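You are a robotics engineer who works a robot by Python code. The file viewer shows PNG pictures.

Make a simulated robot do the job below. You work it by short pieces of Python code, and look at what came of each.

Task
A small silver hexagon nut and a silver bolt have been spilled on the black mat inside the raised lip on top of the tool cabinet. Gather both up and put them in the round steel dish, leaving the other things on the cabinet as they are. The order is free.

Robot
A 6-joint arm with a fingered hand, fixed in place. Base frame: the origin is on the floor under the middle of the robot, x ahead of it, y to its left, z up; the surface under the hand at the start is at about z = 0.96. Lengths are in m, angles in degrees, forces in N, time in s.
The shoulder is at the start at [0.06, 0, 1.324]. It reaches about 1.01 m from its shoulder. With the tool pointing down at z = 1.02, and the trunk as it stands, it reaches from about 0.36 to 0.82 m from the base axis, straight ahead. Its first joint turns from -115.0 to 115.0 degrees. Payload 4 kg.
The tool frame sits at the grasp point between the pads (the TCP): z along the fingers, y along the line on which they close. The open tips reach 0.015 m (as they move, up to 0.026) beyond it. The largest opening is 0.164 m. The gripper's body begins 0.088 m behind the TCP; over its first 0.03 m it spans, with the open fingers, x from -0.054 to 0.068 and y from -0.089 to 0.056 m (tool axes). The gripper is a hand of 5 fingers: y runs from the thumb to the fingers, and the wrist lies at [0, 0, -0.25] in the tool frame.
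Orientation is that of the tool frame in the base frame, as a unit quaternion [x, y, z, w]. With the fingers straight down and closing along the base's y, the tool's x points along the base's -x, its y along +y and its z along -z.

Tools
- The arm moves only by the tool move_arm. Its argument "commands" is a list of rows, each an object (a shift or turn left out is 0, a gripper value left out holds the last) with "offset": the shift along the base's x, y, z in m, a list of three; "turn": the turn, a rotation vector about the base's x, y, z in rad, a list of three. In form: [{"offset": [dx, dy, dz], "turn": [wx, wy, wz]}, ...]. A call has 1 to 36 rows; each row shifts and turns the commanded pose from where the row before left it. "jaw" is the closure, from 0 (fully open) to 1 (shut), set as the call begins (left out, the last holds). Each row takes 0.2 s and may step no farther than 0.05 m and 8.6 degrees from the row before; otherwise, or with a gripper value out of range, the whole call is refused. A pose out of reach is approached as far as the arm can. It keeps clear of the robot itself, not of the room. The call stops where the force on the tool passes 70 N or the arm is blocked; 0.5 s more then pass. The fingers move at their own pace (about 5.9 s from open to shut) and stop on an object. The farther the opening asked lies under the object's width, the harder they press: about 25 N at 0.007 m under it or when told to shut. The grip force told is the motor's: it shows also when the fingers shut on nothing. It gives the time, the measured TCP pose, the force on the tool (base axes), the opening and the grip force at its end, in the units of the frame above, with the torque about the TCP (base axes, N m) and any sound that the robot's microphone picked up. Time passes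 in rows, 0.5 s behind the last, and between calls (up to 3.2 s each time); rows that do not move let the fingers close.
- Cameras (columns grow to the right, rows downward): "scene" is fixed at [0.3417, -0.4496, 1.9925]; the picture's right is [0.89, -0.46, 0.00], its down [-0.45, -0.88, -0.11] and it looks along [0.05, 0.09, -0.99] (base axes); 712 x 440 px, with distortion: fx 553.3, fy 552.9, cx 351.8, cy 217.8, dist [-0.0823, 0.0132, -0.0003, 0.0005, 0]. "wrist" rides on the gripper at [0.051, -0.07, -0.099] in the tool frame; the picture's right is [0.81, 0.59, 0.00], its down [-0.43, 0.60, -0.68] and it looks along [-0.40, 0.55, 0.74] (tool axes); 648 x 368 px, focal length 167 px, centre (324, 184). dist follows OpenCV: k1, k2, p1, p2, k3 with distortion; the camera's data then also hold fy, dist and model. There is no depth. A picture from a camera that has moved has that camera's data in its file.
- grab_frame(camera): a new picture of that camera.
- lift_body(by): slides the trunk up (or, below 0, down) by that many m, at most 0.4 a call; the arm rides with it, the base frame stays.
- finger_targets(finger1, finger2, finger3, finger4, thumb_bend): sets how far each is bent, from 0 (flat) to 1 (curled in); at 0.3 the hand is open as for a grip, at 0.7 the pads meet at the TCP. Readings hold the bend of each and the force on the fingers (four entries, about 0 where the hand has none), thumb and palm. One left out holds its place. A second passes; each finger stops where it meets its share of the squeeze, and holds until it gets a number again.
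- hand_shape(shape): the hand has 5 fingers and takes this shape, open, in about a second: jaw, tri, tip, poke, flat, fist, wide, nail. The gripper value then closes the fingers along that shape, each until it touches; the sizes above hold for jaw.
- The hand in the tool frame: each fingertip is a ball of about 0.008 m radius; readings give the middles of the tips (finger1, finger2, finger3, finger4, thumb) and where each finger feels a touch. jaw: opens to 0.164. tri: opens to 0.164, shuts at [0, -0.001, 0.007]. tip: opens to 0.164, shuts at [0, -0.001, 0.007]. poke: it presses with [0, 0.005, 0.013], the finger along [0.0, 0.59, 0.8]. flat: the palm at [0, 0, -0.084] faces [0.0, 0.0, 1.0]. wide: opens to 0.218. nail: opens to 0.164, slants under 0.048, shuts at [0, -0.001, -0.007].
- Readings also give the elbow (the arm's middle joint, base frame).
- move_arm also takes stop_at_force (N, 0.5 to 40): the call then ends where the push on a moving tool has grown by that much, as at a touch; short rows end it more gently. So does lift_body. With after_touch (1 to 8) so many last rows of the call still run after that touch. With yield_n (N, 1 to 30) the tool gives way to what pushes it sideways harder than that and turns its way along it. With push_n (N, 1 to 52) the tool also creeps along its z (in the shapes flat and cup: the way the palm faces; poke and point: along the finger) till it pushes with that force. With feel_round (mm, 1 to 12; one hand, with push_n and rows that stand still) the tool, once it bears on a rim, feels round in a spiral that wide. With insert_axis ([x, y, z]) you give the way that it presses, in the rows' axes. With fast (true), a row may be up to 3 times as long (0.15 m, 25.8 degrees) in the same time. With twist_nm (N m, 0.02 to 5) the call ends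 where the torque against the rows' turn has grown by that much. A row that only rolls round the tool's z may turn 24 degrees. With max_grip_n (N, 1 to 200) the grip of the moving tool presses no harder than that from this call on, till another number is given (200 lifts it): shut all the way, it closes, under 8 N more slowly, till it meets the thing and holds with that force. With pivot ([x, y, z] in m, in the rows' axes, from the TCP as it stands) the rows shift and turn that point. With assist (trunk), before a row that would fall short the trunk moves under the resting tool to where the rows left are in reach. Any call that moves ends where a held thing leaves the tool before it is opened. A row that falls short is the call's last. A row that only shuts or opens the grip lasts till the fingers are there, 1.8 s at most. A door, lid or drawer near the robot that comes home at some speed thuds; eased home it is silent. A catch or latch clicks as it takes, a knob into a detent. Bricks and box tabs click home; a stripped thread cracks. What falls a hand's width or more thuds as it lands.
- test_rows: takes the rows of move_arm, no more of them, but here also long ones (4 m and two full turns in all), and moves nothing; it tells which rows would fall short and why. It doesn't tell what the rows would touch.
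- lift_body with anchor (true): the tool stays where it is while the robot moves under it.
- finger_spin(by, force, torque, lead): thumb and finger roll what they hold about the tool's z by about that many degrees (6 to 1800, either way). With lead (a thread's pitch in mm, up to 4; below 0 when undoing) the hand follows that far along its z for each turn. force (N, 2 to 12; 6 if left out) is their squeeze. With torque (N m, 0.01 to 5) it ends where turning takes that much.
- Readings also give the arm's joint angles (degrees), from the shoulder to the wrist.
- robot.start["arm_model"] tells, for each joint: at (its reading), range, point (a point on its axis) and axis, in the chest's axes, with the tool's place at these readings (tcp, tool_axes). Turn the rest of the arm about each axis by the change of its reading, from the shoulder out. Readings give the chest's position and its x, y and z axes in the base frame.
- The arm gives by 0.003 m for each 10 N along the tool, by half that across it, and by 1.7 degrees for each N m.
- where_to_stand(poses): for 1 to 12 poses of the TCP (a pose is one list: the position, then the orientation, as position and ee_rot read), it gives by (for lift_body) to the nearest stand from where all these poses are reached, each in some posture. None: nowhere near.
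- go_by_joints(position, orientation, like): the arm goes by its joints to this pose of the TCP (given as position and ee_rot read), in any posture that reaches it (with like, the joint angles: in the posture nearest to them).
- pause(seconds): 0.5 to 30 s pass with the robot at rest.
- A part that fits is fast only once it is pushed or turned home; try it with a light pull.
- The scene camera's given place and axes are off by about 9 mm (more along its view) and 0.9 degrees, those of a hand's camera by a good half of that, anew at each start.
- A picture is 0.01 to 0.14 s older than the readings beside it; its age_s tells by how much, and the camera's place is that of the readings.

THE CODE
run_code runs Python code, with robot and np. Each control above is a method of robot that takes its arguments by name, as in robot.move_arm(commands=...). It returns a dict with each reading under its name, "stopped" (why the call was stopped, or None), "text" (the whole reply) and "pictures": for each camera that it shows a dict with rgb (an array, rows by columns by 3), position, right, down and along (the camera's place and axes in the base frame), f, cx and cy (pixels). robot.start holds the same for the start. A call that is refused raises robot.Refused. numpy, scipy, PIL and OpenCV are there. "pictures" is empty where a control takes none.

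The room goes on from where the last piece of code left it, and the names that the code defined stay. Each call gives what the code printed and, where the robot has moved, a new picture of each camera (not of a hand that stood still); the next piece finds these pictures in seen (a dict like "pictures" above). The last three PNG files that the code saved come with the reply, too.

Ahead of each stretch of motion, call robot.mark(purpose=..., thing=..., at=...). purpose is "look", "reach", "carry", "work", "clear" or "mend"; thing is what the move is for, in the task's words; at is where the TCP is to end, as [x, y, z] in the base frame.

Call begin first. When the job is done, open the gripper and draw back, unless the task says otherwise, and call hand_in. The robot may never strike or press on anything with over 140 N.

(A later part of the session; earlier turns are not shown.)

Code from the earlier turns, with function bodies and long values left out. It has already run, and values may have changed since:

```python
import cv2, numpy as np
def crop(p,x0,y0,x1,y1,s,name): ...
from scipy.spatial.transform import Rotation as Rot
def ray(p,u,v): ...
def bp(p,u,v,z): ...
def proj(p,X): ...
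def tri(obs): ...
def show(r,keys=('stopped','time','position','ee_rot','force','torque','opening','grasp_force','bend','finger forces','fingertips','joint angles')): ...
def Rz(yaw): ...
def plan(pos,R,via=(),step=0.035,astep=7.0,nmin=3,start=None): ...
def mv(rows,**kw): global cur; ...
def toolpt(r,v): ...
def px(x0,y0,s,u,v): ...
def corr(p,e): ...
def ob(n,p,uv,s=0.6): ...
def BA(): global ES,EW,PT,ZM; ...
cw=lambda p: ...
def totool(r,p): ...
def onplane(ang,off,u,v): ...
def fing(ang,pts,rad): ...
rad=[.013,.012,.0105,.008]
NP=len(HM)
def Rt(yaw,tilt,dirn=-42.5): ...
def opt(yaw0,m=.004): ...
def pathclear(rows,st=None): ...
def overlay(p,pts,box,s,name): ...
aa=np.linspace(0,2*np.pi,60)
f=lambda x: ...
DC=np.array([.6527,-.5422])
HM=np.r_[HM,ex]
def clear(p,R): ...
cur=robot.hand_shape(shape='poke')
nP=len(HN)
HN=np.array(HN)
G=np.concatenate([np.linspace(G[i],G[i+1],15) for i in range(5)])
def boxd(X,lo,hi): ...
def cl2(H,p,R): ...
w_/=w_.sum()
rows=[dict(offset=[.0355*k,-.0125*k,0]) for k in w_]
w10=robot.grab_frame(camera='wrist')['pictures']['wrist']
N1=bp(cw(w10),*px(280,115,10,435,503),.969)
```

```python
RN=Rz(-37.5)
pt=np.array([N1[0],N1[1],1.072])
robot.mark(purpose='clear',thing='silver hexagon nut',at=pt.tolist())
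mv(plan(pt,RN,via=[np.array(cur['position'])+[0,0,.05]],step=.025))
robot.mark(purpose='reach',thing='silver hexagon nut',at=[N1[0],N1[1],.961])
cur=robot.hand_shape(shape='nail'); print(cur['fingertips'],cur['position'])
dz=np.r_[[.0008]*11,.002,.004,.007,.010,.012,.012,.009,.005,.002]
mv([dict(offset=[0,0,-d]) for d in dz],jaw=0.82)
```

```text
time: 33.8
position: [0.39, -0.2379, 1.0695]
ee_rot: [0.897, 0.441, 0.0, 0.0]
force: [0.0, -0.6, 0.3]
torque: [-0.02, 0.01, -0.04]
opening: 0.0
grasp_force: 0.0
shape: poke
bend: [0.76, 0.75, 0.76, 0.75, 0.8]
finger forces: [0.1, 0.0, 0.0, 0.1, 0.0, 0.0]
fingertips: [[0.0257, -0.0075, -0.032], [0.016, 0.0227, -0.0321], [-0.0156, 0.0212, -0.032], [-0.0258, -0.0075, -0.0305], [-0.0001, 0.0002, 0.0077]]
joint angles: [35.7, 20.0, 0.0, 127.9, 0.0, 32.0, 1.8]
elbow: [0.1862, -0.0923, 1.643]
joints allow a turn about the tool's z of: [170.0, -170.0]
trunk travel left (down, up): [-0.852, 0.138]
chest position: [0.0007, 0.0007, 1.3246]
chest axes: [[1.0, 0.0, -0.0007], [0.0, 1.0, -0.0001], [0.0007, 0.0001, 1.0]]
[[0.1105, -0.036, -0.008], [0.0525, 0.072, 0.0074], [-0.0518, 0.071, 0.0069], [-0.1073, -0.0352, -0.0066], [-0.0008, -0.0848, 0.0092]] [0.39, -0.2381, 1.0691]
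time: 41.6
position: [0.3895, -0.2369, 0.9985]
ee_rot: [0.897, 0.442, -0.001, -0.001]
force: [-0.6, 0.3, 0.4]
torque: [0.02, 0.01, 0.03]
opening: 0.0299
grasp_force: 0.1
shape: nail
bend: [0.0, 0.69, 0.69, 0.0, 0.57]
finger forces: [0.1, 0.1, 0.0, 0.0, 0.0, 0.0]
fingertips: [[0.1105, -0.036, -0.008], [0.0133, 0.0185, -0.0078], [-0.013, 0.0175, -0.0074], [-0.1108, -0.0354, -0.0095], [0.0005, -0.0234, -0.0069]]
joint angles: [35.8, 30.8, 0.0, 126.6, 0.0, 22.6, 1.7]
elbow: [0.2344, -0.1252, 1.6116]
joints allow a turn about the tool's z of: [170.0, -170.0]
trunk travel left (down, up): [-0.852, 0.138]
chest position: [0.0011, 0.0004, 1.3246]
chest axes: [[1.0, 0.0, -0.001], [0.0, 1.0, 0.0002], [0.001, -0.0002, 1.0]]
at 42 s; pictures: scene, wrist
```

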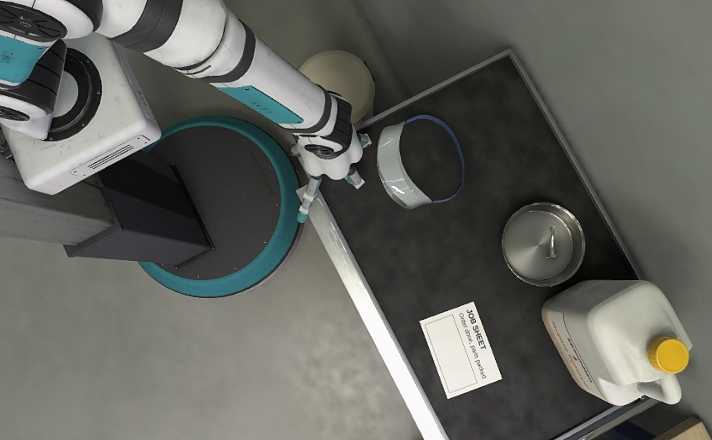

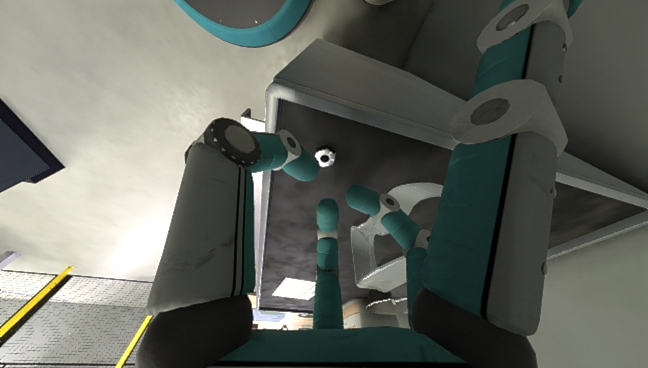

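```python
w11=seen['wrist']; r11=cur
overlay(w11,[N1]+[N1+[.0085*np.cos(a),.0085*np.sin(a),0] for a in aa[::3]],(300,132,350,182),18,'a.png')
```

```text
at 42 s; pictures: a.png
```

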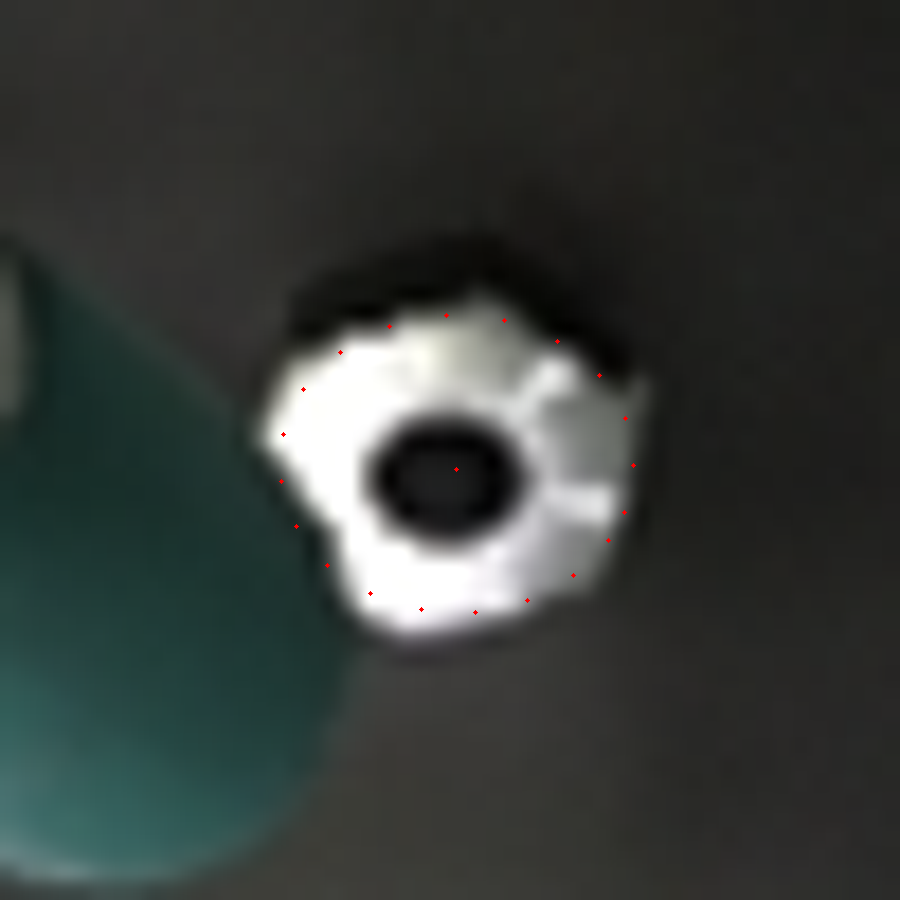

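```python
N2=bp(cw(w11),*px(300,132,18,447,480),.969); print(N2)
d=N2[:2]+[.0003,-.0002]-np.array(cur['position'][:2])
rows=[dict(offset=[d[0]/2,d[1]/2,-.010]),dict(offset=[d[0]/2,d[1]/2,-.010]),dict(offset=[0,0,-.008]),dict(offset=[0,0,-.004])]+[dict(offset=[0,0,-.0012])]*8
mv(rows,jaw=0.84,stop_at_force=3)
```

```text
[ 0.3895 -0.2375  0.969 ]
time: 44.9
position: [0.3908, -0.2377, 0.9602]
ee_rot: [0.897, 0.442, 0.0, 0.0]
force: [1.1, 0.7, 0.6]
torque: [0.0, -0.02, -0.02]
opening: 0.026
grasp_force: 0.0
shape: nail
bend: [0.01, 0.7, 0.7, 0.0, 0.58]
finger forces: [0.0, 0.2, 0.0, 0.0, 0.1, 0.1]
fingertips: [[0.1105, -0.036, -0.008], [0.0132, 0.0164, -0.0061], [-0.0121, 0.0167, -0.0071], [-0.113, -0.0364, -0.0112], [0.0, -0.021, -0.0069]]
joint angles: [35.8, 36.8, 0.0, 124.9, 0.0, 18.3, 1.6]
elbow: [0.2576, -0.1434, 1.583]
joints allow a turn about the tool's z of: [170.0, -170.0]
trunk travel left (down, up): [-0.852, 0.138]
chest position: [0.0012, 0.0003, 1.3246]
chest axes: [[1.0, 0.0, -0.0011], [0.0, 1.0, 0.0002], [0.0011, -0.0002, 1.0]]
stopped in row 11: the force on the tool changed by as much as was asked; the commanded pose now lies on the row's line, as far along as the tool got
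at 45 s; pictures: scene, wrist
```

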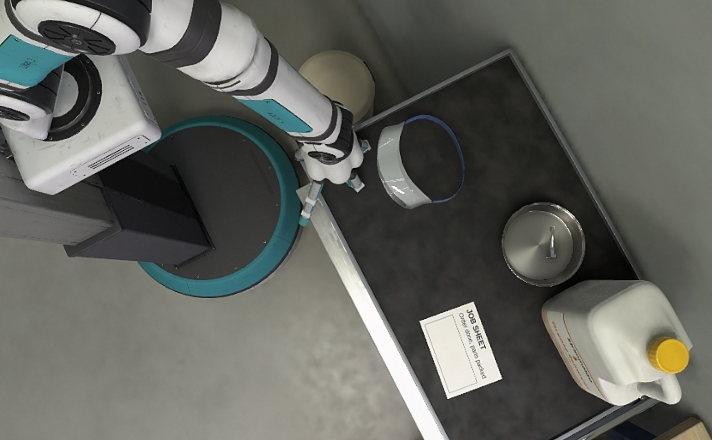

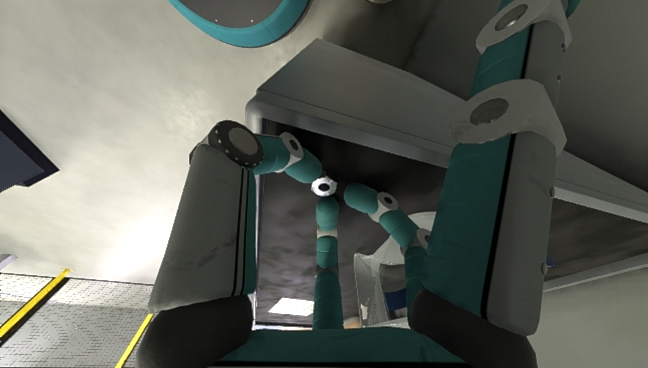

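```python
mv([dict(offset=[0,0,0])]*5,jaw=1.0,max_grip_n=5,push_n=3)
w12=robot.grab_frame(camera='wrist')['pictures']['wrist']
crop(w12,280,140,380,240,9,'a.png')
```

```text
time: 47.8
position: [0.3909, -0.2375, 0.96]
ee_rot: [0.897, 0.442, -0.001, -0.001]
force: [-0.1, 0.2, 3.2]
mean force: [-0.86, -0.72, 3.21]
torque: [0.02, 0.04, 0.03]
opening: 0.0128
grasp_force: 4.7
shape: nail
bend: [0.15, 0.73, 0.72, 0.23, 0.61]
finger forces: [0.1, 1.6, 5.2, 0.0, 7.4, 0.0]
fingertips: [[0.1019, -0.0328, -0.0013], [0.0082, 0.011, -0.0078], [-0.0091, 0.0121, -0.0064], [-0.0934, -0.0297, 0.0032], [0.0004, -0.0141, -0.007]]
touch: [-, [0.0046, 0.0061, -0.0085], [-0.0074, 0.0084, -0.0046], -, [-0.0016, -0.0095, -0.0048]]
joint angles: [35.7, 36.9, 0.0, 124.9, -0.1, 18.3, 1.7]
elbow: [0.2576, -0.1434, 1.583]
joints allow a turn about the tool's z of: [170.0, -170.0]
trunk travel left (down, up): [-0.852, 0.138]
chest position: [0.0009, 0.0004, 1.3246]
chest axes: [[1.0, 0.0, -0.0009], [0.0, 1.0, 0.0002], [0.0009, -0.0002, 1.0]]
at 48 s; pictures: scene, wrist, a.png
```

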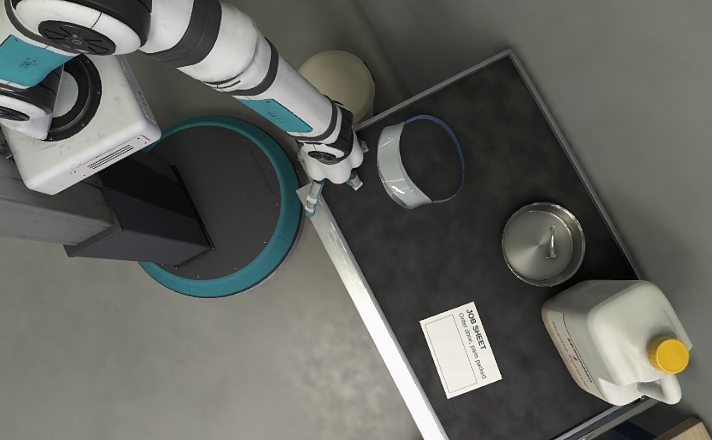

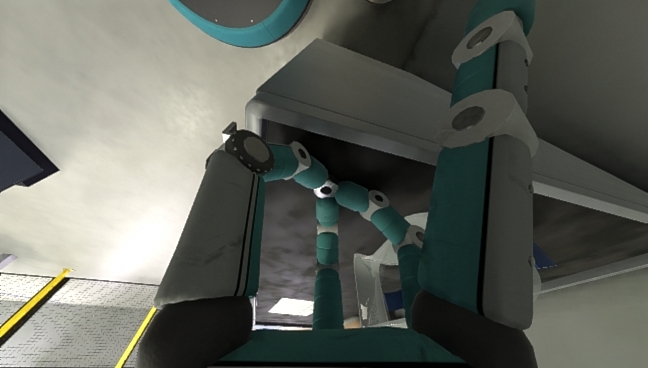

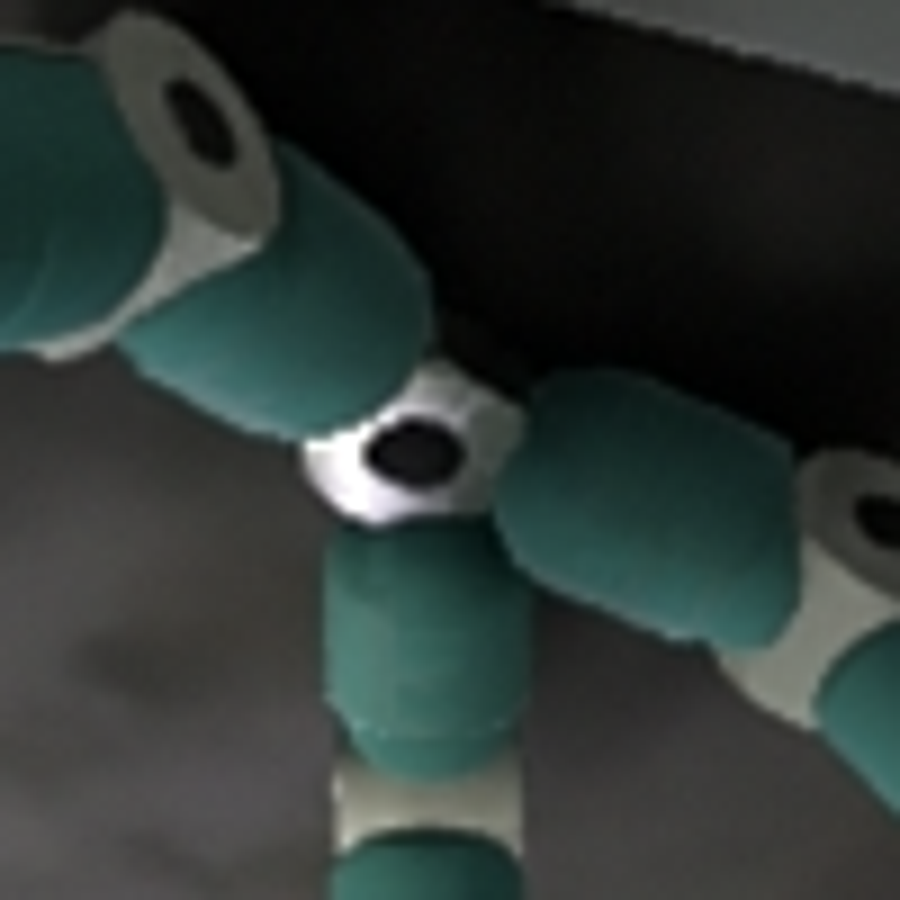

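```python
robot.mark(purpose='carry',thing='silver hexagon nut',at=[.655,-.545,.998])
mv([dict(offset=[0,0,z]) for z in(.004,.008,.008,.008,.008)])
w13=robot.grab_frame(camera='wrist')['pictures']['wrist']
crop(w13,280,140,380,240,9,'a.png')
crop(seen['scene'],490,190,600,300,8,'b.png')
```

```text
time: 49.2
position: [0.391, -0.2377, 0.9956]
ee_rot: [0.897, 0.442, 0.0, 0.0]
force: [0.6, 0.0, -0.4]
torque: [0.0, 0.02, -0.01]
opening: 0.0123
grasp_force: 5.0
shape: nail
bend: [0.15, 0.73, 0.72, 0.23, 0.61]
finger forces: [0.0, 1.6, 3.4, 0.0, 4.9, 0.0]
fingertips: [[0.1019, -0.0328, -0.0013], [0.0082, 0.011, -0.0078], [-0.0091, 0.0121, -0.0064], [-0.0934, -0.0297, 0.0032], [0.0004, -0.0141, -0.007]]
touch: [-, [0.0033, 0.0056, -0.0072], [-0.0075, 0.0068, -0.007], -, [-0.0022, -0.0085, -0.0075]]
joint angles: [35.7, 31.2, 0.0, 126.5, 0.0, 22.3, 1.7]
elbow: [0.2347, -0.1276, 1.6041]
joints allow a turn about the tool's z of: [170.0, -170.0]
trunk travel left (down, up): [-0.852, 0.138]
chest position: [0.0009, 0.0005, 1.3246]
chest axes: [[1.0, 0.0, -0.0009], [0.0, 1.0, 0.0001], [0.0009, -0.0001, 1.0]]
at 49 s; pictures: scene, wrist, a.png, b.png
```

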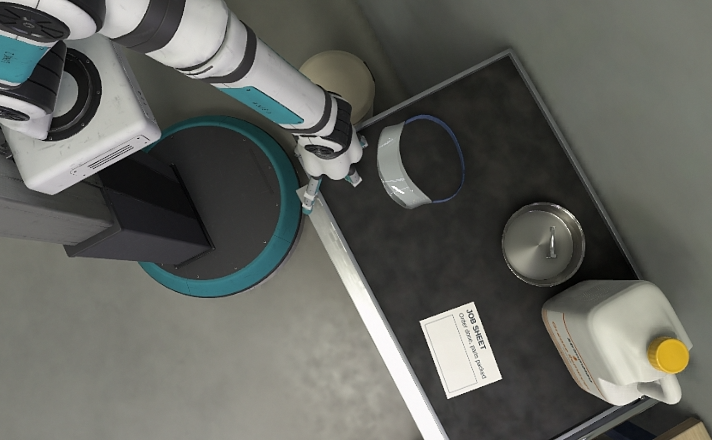

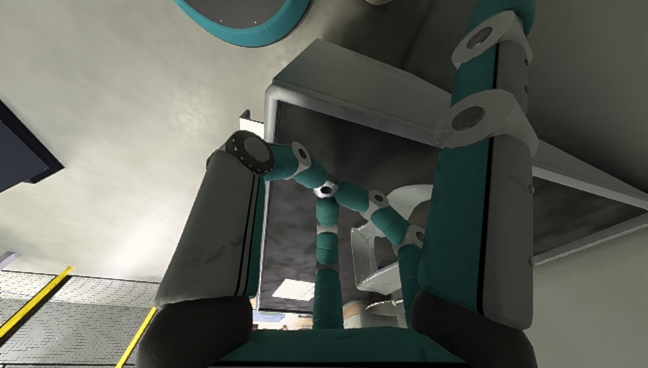

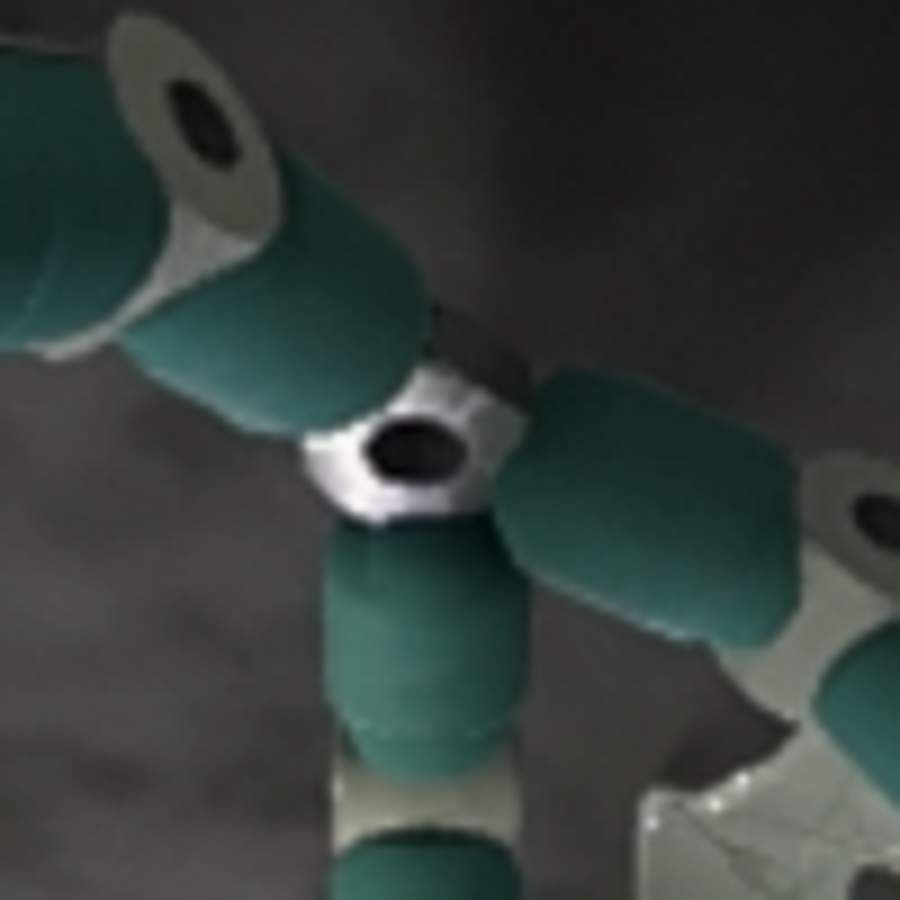

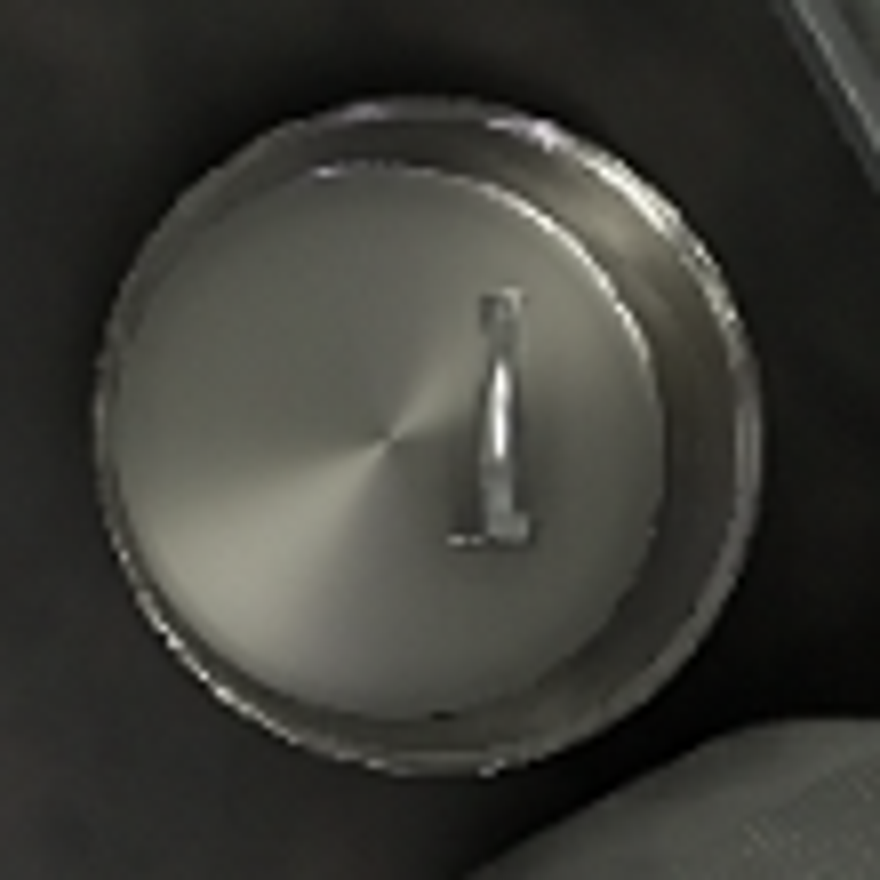

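```python
HM=np.r_[HM,fing(198,[(.04,-.095),(.072,-.05),(.087,-.024),(.098,.0032)],rad)]
BA_,BB_=[bp(cw(seen['scene']),*px(490,190,8,*uv),.984) for uv in[(501,290),(492,545)]]
def dseg(X):
    X=np.atleast_2d(X); t=np.clip((X-BA_)@(BB_-BA_)/np.sum((BB_-BA_)**2),0,1); return np.linalg.norm(X-BA_-t[:,None]*(BB_-BA_),axis=1)
res=[]
for tilt in(12,13.5,15,16.5):
 for dirn in(-42,-50,-58):
  R_=Rt(-38,tilt,dirn)
  for z in(.031,.034,.037):
    for dx in np.arange(-.012,.0061,.003):
      for dy in np.arange(-.012,.0061,.003):
        p=np.r_[DC+[dx,dy],ZM+z]; c=clear(p,R_)
        cb=(dseg(p+R_.apply(HM[:NP,:3]))-HM[:NP,3]).min()-.006
        n=p+R_.apply([0,0,-.005]); n[2]=.984
        if c['reach']<.752 and dseg(n)[0]>.019: res.append([min(c['dishP'],c['dishI'],cb),z,tilt,dirn,dx,dy,c['dishP'],c['dishI'],cb,c['can'],c['reach']])
res=np.array(res)
for z in(.031,.034,.037):
    o=res[res[:,1]==z]; print(o[np.argmax(o[:,0])])
```

```text
[  0.003    0.031   15.     -50.       0.003   -0.003    0.003    0.004
   0.0035   0.0321   0.749 ]
[  0.0059   0.034   13.5    -42.      -0.      -0.003    0.0059   0.007
   0.007    0.0296   0.7519]
[  0.0083   0.037   13.5    -58.      -0.      -0.       0.0083   0.0083
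   0.0093   0.035    0.7519]
at 49 s; pictures: none, as the robot has not moved
```

```python
RD2=Rt(-38,14.5,-47); PD2=np.r_[DC+[.001,-.003],ZM+.033]
p0=np.array(cur['position']); PH=PD2+[-.002,.002,.022]
rows=plan(PH,RD2,via=[p0+[-.005,.005,.17],p0+[.0,-.03,.12],PH+[-.035,.04,.09]],step=.027)
c=pathclear(rows); t=robot.test_rows(commands=rows)['text']
# goggles clearance
p=p0.copy();R=Rot.from_quat(cur['ee_rot']);gm=[]
GP=np.r_[G,[[.53,-.385],[.58,-.38],[.61,-.32],[.58,-.25],[.54,-.235]]].astype(np.float32)
for w in rows:
    p=p+w['offset'];R=Rot.from_rotvec(w['turn'])*R;X=p+R.apply(HM[:,:3])
    dh=np.array([max(0,-cv2.pointPolygonTest(GP*1000,(float(x*1000),float(y*1000)),True)/1000) for x,y in X[:,:2]])
    gm.append((np.hypot(dh,np.maximum(0,X[:,2]-1.042))-HM[:,3]).min())
print(len(rows),c,t,np.array(gm),clear(PD2,RD2))
if t.startswith('every') and c['can']>.015 and min(c['dishP'],c['dishI'])>.008 and min(gm)>.009:
    robot.mark(purpose='carry',thing='silver hexagon nut',at=PD2.tolist())
    mv(rows)
    if not cur['stopped'] and cur['opening']>.009:
        mv(plan(PD2,RD2,step=.007),stop_at_force=3)
        if not cur['stopped']:
            robot.mark(purpose='clear',thing='silver hexagon nut',at=PD2.tolist())
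            mv([dict(offset=[0,0,0])],jaw=0.85)
```

```text
25 {'dishP': 0.0219, 'dishI': 0.016, 'can': 0.0332, 'mat': 0.0306, 'floor': 0.0213, 'reach': 0.7438} every row is in reach
fingertips at the last pose, as now bent (base frame): [[0.688, -0.443, 1.005], [0.663, -0.542, 1.025], [0.653, -0.556, 1.025], [0.57, -0.6, 1.009], [0.639, -0.533, 1.019]] [0.0123 0.0187 0.029  0.0404 0.0524 0.0648 0.0698 0.0704 0.071  0.0631
 0.0583 0.0544 0.0496 0.0441 0.038  0.0314 0.0266 0.0342 0.0488 0.0642
 0.0736 0.0701 0.0677 0.0659 0.0646] {'dishP': np.float64(0.00436038261204091), 'dishI': np.float64(0.006033416185231591), 'can': np.float64(0.031214122829102974), 'mat': np.float64(0.0151608490182027), 'floor': np.float64(0.007347011448003007), 'reach': np.float64(0.7489031403336328)}
time: 55.2
position: [0.6508, -0.5431, 1.0139]
ee_rot: [0.892, 0.434, 0.036, 0.122]
force: [-0.8, 0.2, -0.2]
torque: [-0.02, 0.0, -0.01]
opening: 0.0122
grasp_force: 4.9
shape: nail
bend: [0.15, 0.73, 0.72, 0.23, 0.61]
finger forces: [0.1, 1.5, 3.8, 0.0, 5.2, 0.0]
fingertips: [[0.1019, -0.0328, -0.0013], [0.0083, 0.0112, -0.0074], [-0.0091, 0.0121, -0.0064], [-0.0934, -0.0297, 0.0032], [0.0004, -0.0141, -0.007]]
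touch: [-, [0.0037, 0.0062, -0.0061], [-0.0072, 0.0075, -0.0077], -, [-0.0021, -0.0076, -0.006]]
joint angles: [42.2, 74.2, 0.0, 39.2, -1.8, 52.0, -3.2]
elbow: [0.3181, -0.2333, 1.3822]
joints allow a turn about the tool's z of: [170.0, -170.0]
trunk travel left (down, up): [-0.852, 0.138]
chest position: [0.0012, -0.0012, 1.3232]
chest axes: [[1.0, 0.0, -0.0018], [0.0, 1.0, 0.0011], [0.0018, -0.0011, 1.0]]
time: 56.6
position: [0.6531, -0.5453, 0.9938]
ee_rot: [0.89, 0.438, 0.036, 0.12]
force: [-0.6, 0.3, -1.0]
torque: [-0.01, 0.04, 0.0]
opening: 0.0122
grasp_force: 4.9
shape: nail
bend: [0.15, 0.73, 0.72, 0.23, 0.61]
finger forces: [0.0, 1.7, 3.9, 0.1, 5.1, 0.1]
fingertips: [[0.1019, -0.0328, -0.0013], [0.0083, 0.0112, -0.0074], [-0.0091, 0.0121, -0.0064], [-0.0934, -0.0297, 0.0032], [0.0004, -0.0141, -0.007]]
touch: [-, [0.0044, 0.0064, -0.0068], [-0.0069, 0.0065, -0.0067], -, [-0.0015, -0.0091, -0.0062]]
joint angles: [42.2, 78.1, 0.0, 34.6, -1.5, 52.8, -3.9]
elbow: [0.32, -0.2364, 1.3557]
joints allow a turn about the tool's z of: [170.0, -160.0]
trunk travel left (down, up): [-0.852, 0.138]
chest position: [0.0012, -0.0013, 1.3232]
chest axes: [[1.0, 0.0, -0.0018], [0.0, 1.0, 0.0012], [0.0018, -0.0012, 1.0]]
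time: 58.1
position: [0.6533, -0.545, 0.9937]
ee_rot: [0.89, 0.438, 0.036, 0.12]
force: [-0.4, 0.1, -0.6]
mean force: [0.05, 0.13, -0.16]
torque: [-0.04, 0.0, 0.02]
opening: 0.0247
grasp_force: 0.1
shape: nail
bend: [0.1, 0.7, 0.7, 0.0, 0.58]
finger forces: [0.0, 0.0, 0.1, 0.0, 0.1, 0.0]
fingertips: [[0.1072, -0.0348, -0.0056], [0.0112, 0.0165, -0.0067], [-0.0122, 0.017, -0.008], [-0.1125, -0.0364, -0.0094], [-0.0002, -0.0202, -0.008]]
joint angles: [42.2, 78.1, 0.0, 34.7, -1.6, 52.8, -3.8]
elbow: [0.3254, -0.2374, 1.3602]
joints allow a turn about the tool's z of: [170.0, -160.0]
trunk travel left (down, up): [-0.852, 0.138]
chest position: [0.0013, -0.0013, 1.3232]
chest axes: [[1.0, 0.0, -0.0019], [0.0, 1.0, 0.0012], [0.0019, -0.0012, 1.0]]
at 58 s; pictures: scene, wrist
```

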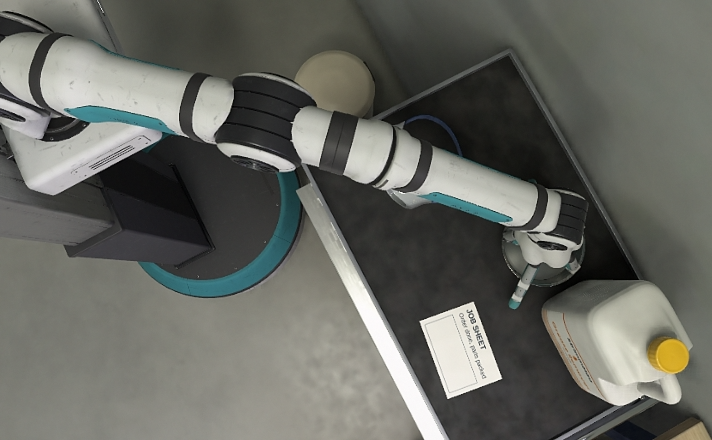

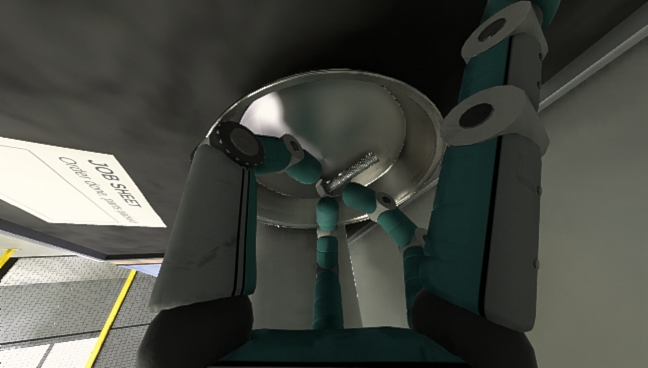

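```python
crop(seen['wrist'],280,130,400,230,8,'a.png')
p0=np.array(cur['position']); PE=np.array([.52,-.39,1.20])
robot.mark(purpose='clear',thing='silver hexagon nut',at=PE.tolist())
rows=plan(PE,Rz(-38),via=[p0+[-.012,.014,.13]])
c=pathclear(rows); t=robot.test_rows(commands=rows)['text']; print(len(rows),c,t,(p0+np.cumsum([w['offset'] for w in rows],axis=0))[3])
if t.startswith('every') and min(c['dishP'],c['dishI'])>.004:
    mv(rows[:4]); mv(rows[4:],jaw=0.0)
sf=robot.grab_frame(camera='scene')['pictures']['scene']
crop(sf,490,190,600,300,8,'b.png')
```

```text
12 {'dishP': 0.0142, 'dishI': 0.0117, 'can': 0.0326, 'mat': 0.0275, 'floor': 0.0195, 'reach': 0.7479} every row is in reach
fingertips at the last pose, as now bent (base frame): [[0.559, -0.284, 1.207], [0.54, -0.391, 1.208], [0.526, -0.41, 1.209], [0.422, -0.455, 1.211], [0.504, -0.378, 1.209]] [ 0.633  -0.5214  1.0748]
time: 59.4
position: [0.6341, -0.5205, 1.0758]
ee_rot: [0.896, 0.435, 0.024, 0.086]
force: [0.1, 0.2, 0.3]
torque: [0.02, -0.03, 0.0]
opening: 0.0247
grasp_force: 0.1
shape: nail
bend: [0.0, 0.7, 0.7, 0.0, 0.58]
finger forces: [0.0, 0.0, 0.1, 0.0, 0.0, 0.0]
fingertips: [[0.1116, -0.037, -0.0118], [0.0112, 0.0165, -0.0067], [-0.0122, 0.017, -0.008], [-0.1131, -0.0369, -0.011], [-0.0002, -0.0202, -0.008]]
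joint angles: [41.9, 65.7, 0.0, 45.4, -1.3, 58.7, -3.3]
elbow: [0.31, -0.2253, 1.4327]
joints allow a turn about the tool's z of: [170.0, -160.0]
trunk travel left (down, up): [-0.852, 0.138]
chest position: [0.001, -0.001, 1.3231]
chest axes: [[1.0, 0.0, -0.0017], [0.0, 1.0, 0.001], [0.0017, -0.001, 1.0]]
time: 61.5
position: [0.5191, -0.3894, 1.2017]
ee_rot: [0.899, 0.439, -0.001, 0.002]
force: [-0.7, 0.1, 0.3]
torque: [0.01, 0.01, 0.05]
opening: 0.1405
grasp_force: 0.1
shape: nail
bend: [0.0, 0.34, 0.34, 0.0, 0.36]
finger forces: [0.0, 0.0, 0.0, 0.0, 0.0, 0.0]
fingertips: [[0.1116, -0.037, -0.0118], [0.0478, 0.0667, 0.007], [-0.0483, 0.066, 0.0069], [-0.1131, -0.0369, -0.011], [0.0005, -0.0825, 0.0068]]
joint angles: [40.2, 32.3, 0.0, 84.7, -0.2, 62.7, -2.1]
elbow: [0.2291, -0.1433, 1.6024]
joints allow a turn about the tool's z of: [170.0, -170.0]
trunk travel left (down, up): [-0.852, 0.138]
chest position: [0.0016, -0.0001, 1.3232]
chest axes: [[1.0, 0.0, -0.0012], [0.0, 1.0, 0.0005], [0.0012, -0.0005, 1.0]]
at 61 s; pictures: scene, wrist, a.png, b.png
```

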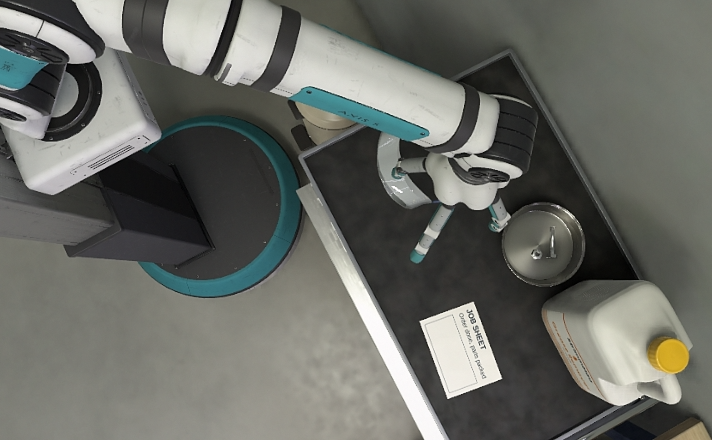

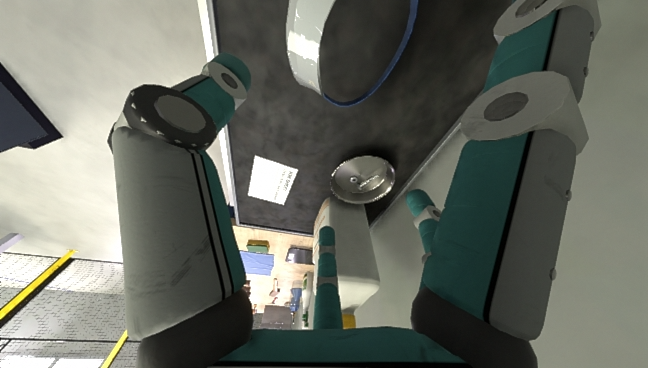

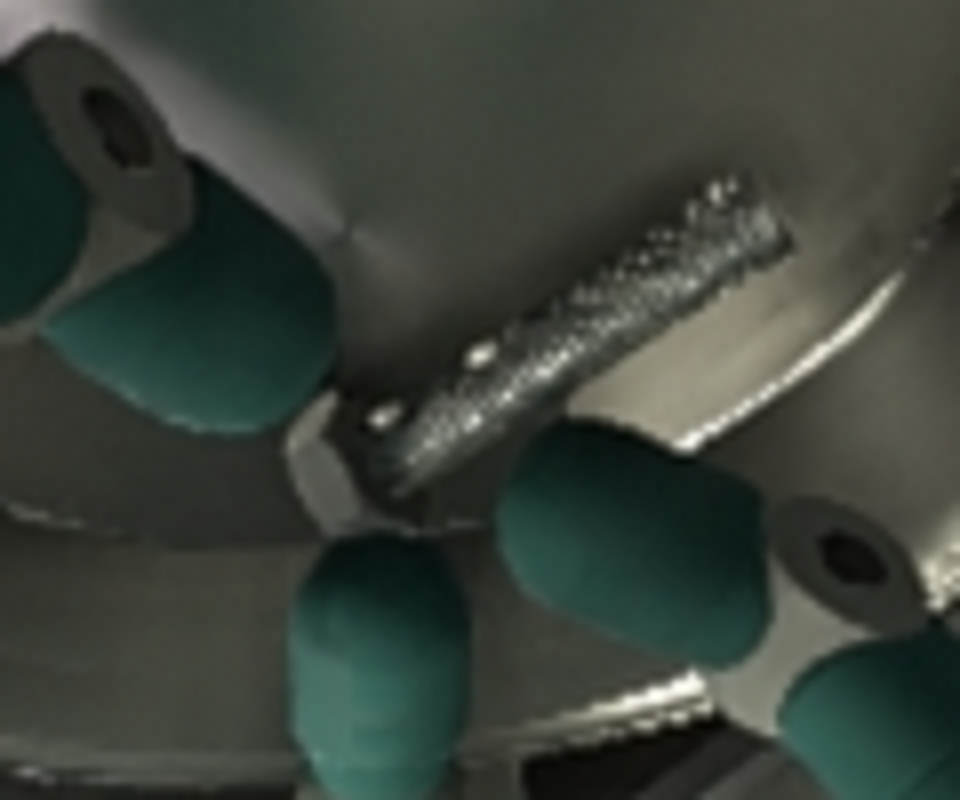

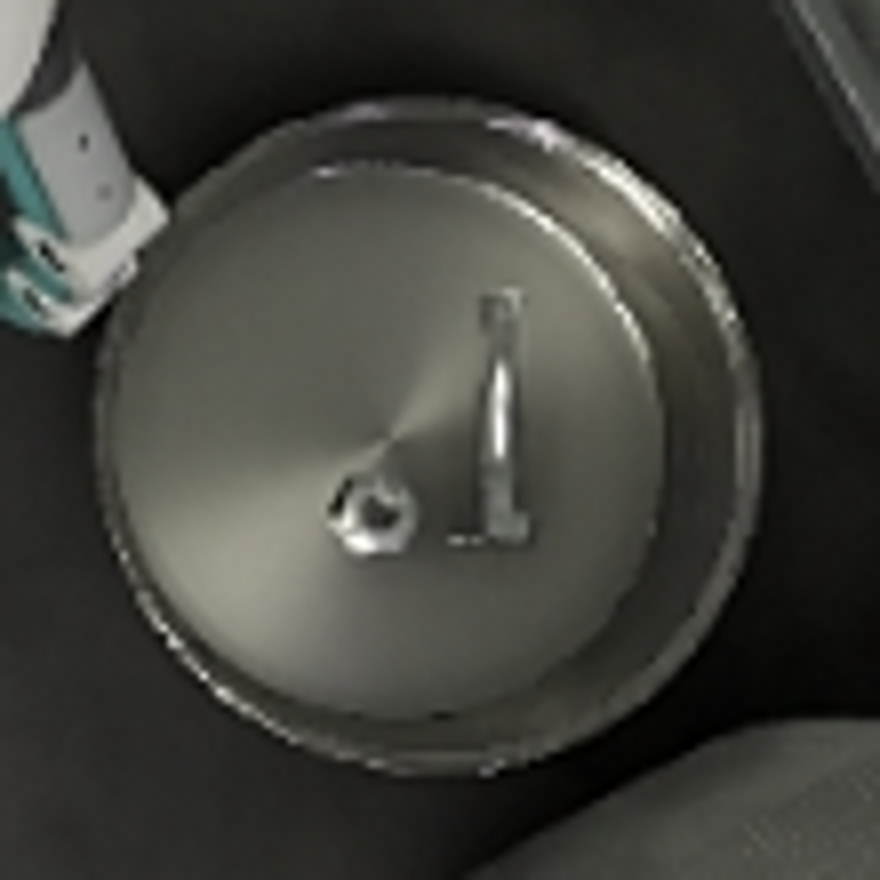

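Request:
hand_in()

```text
Handed in.
```

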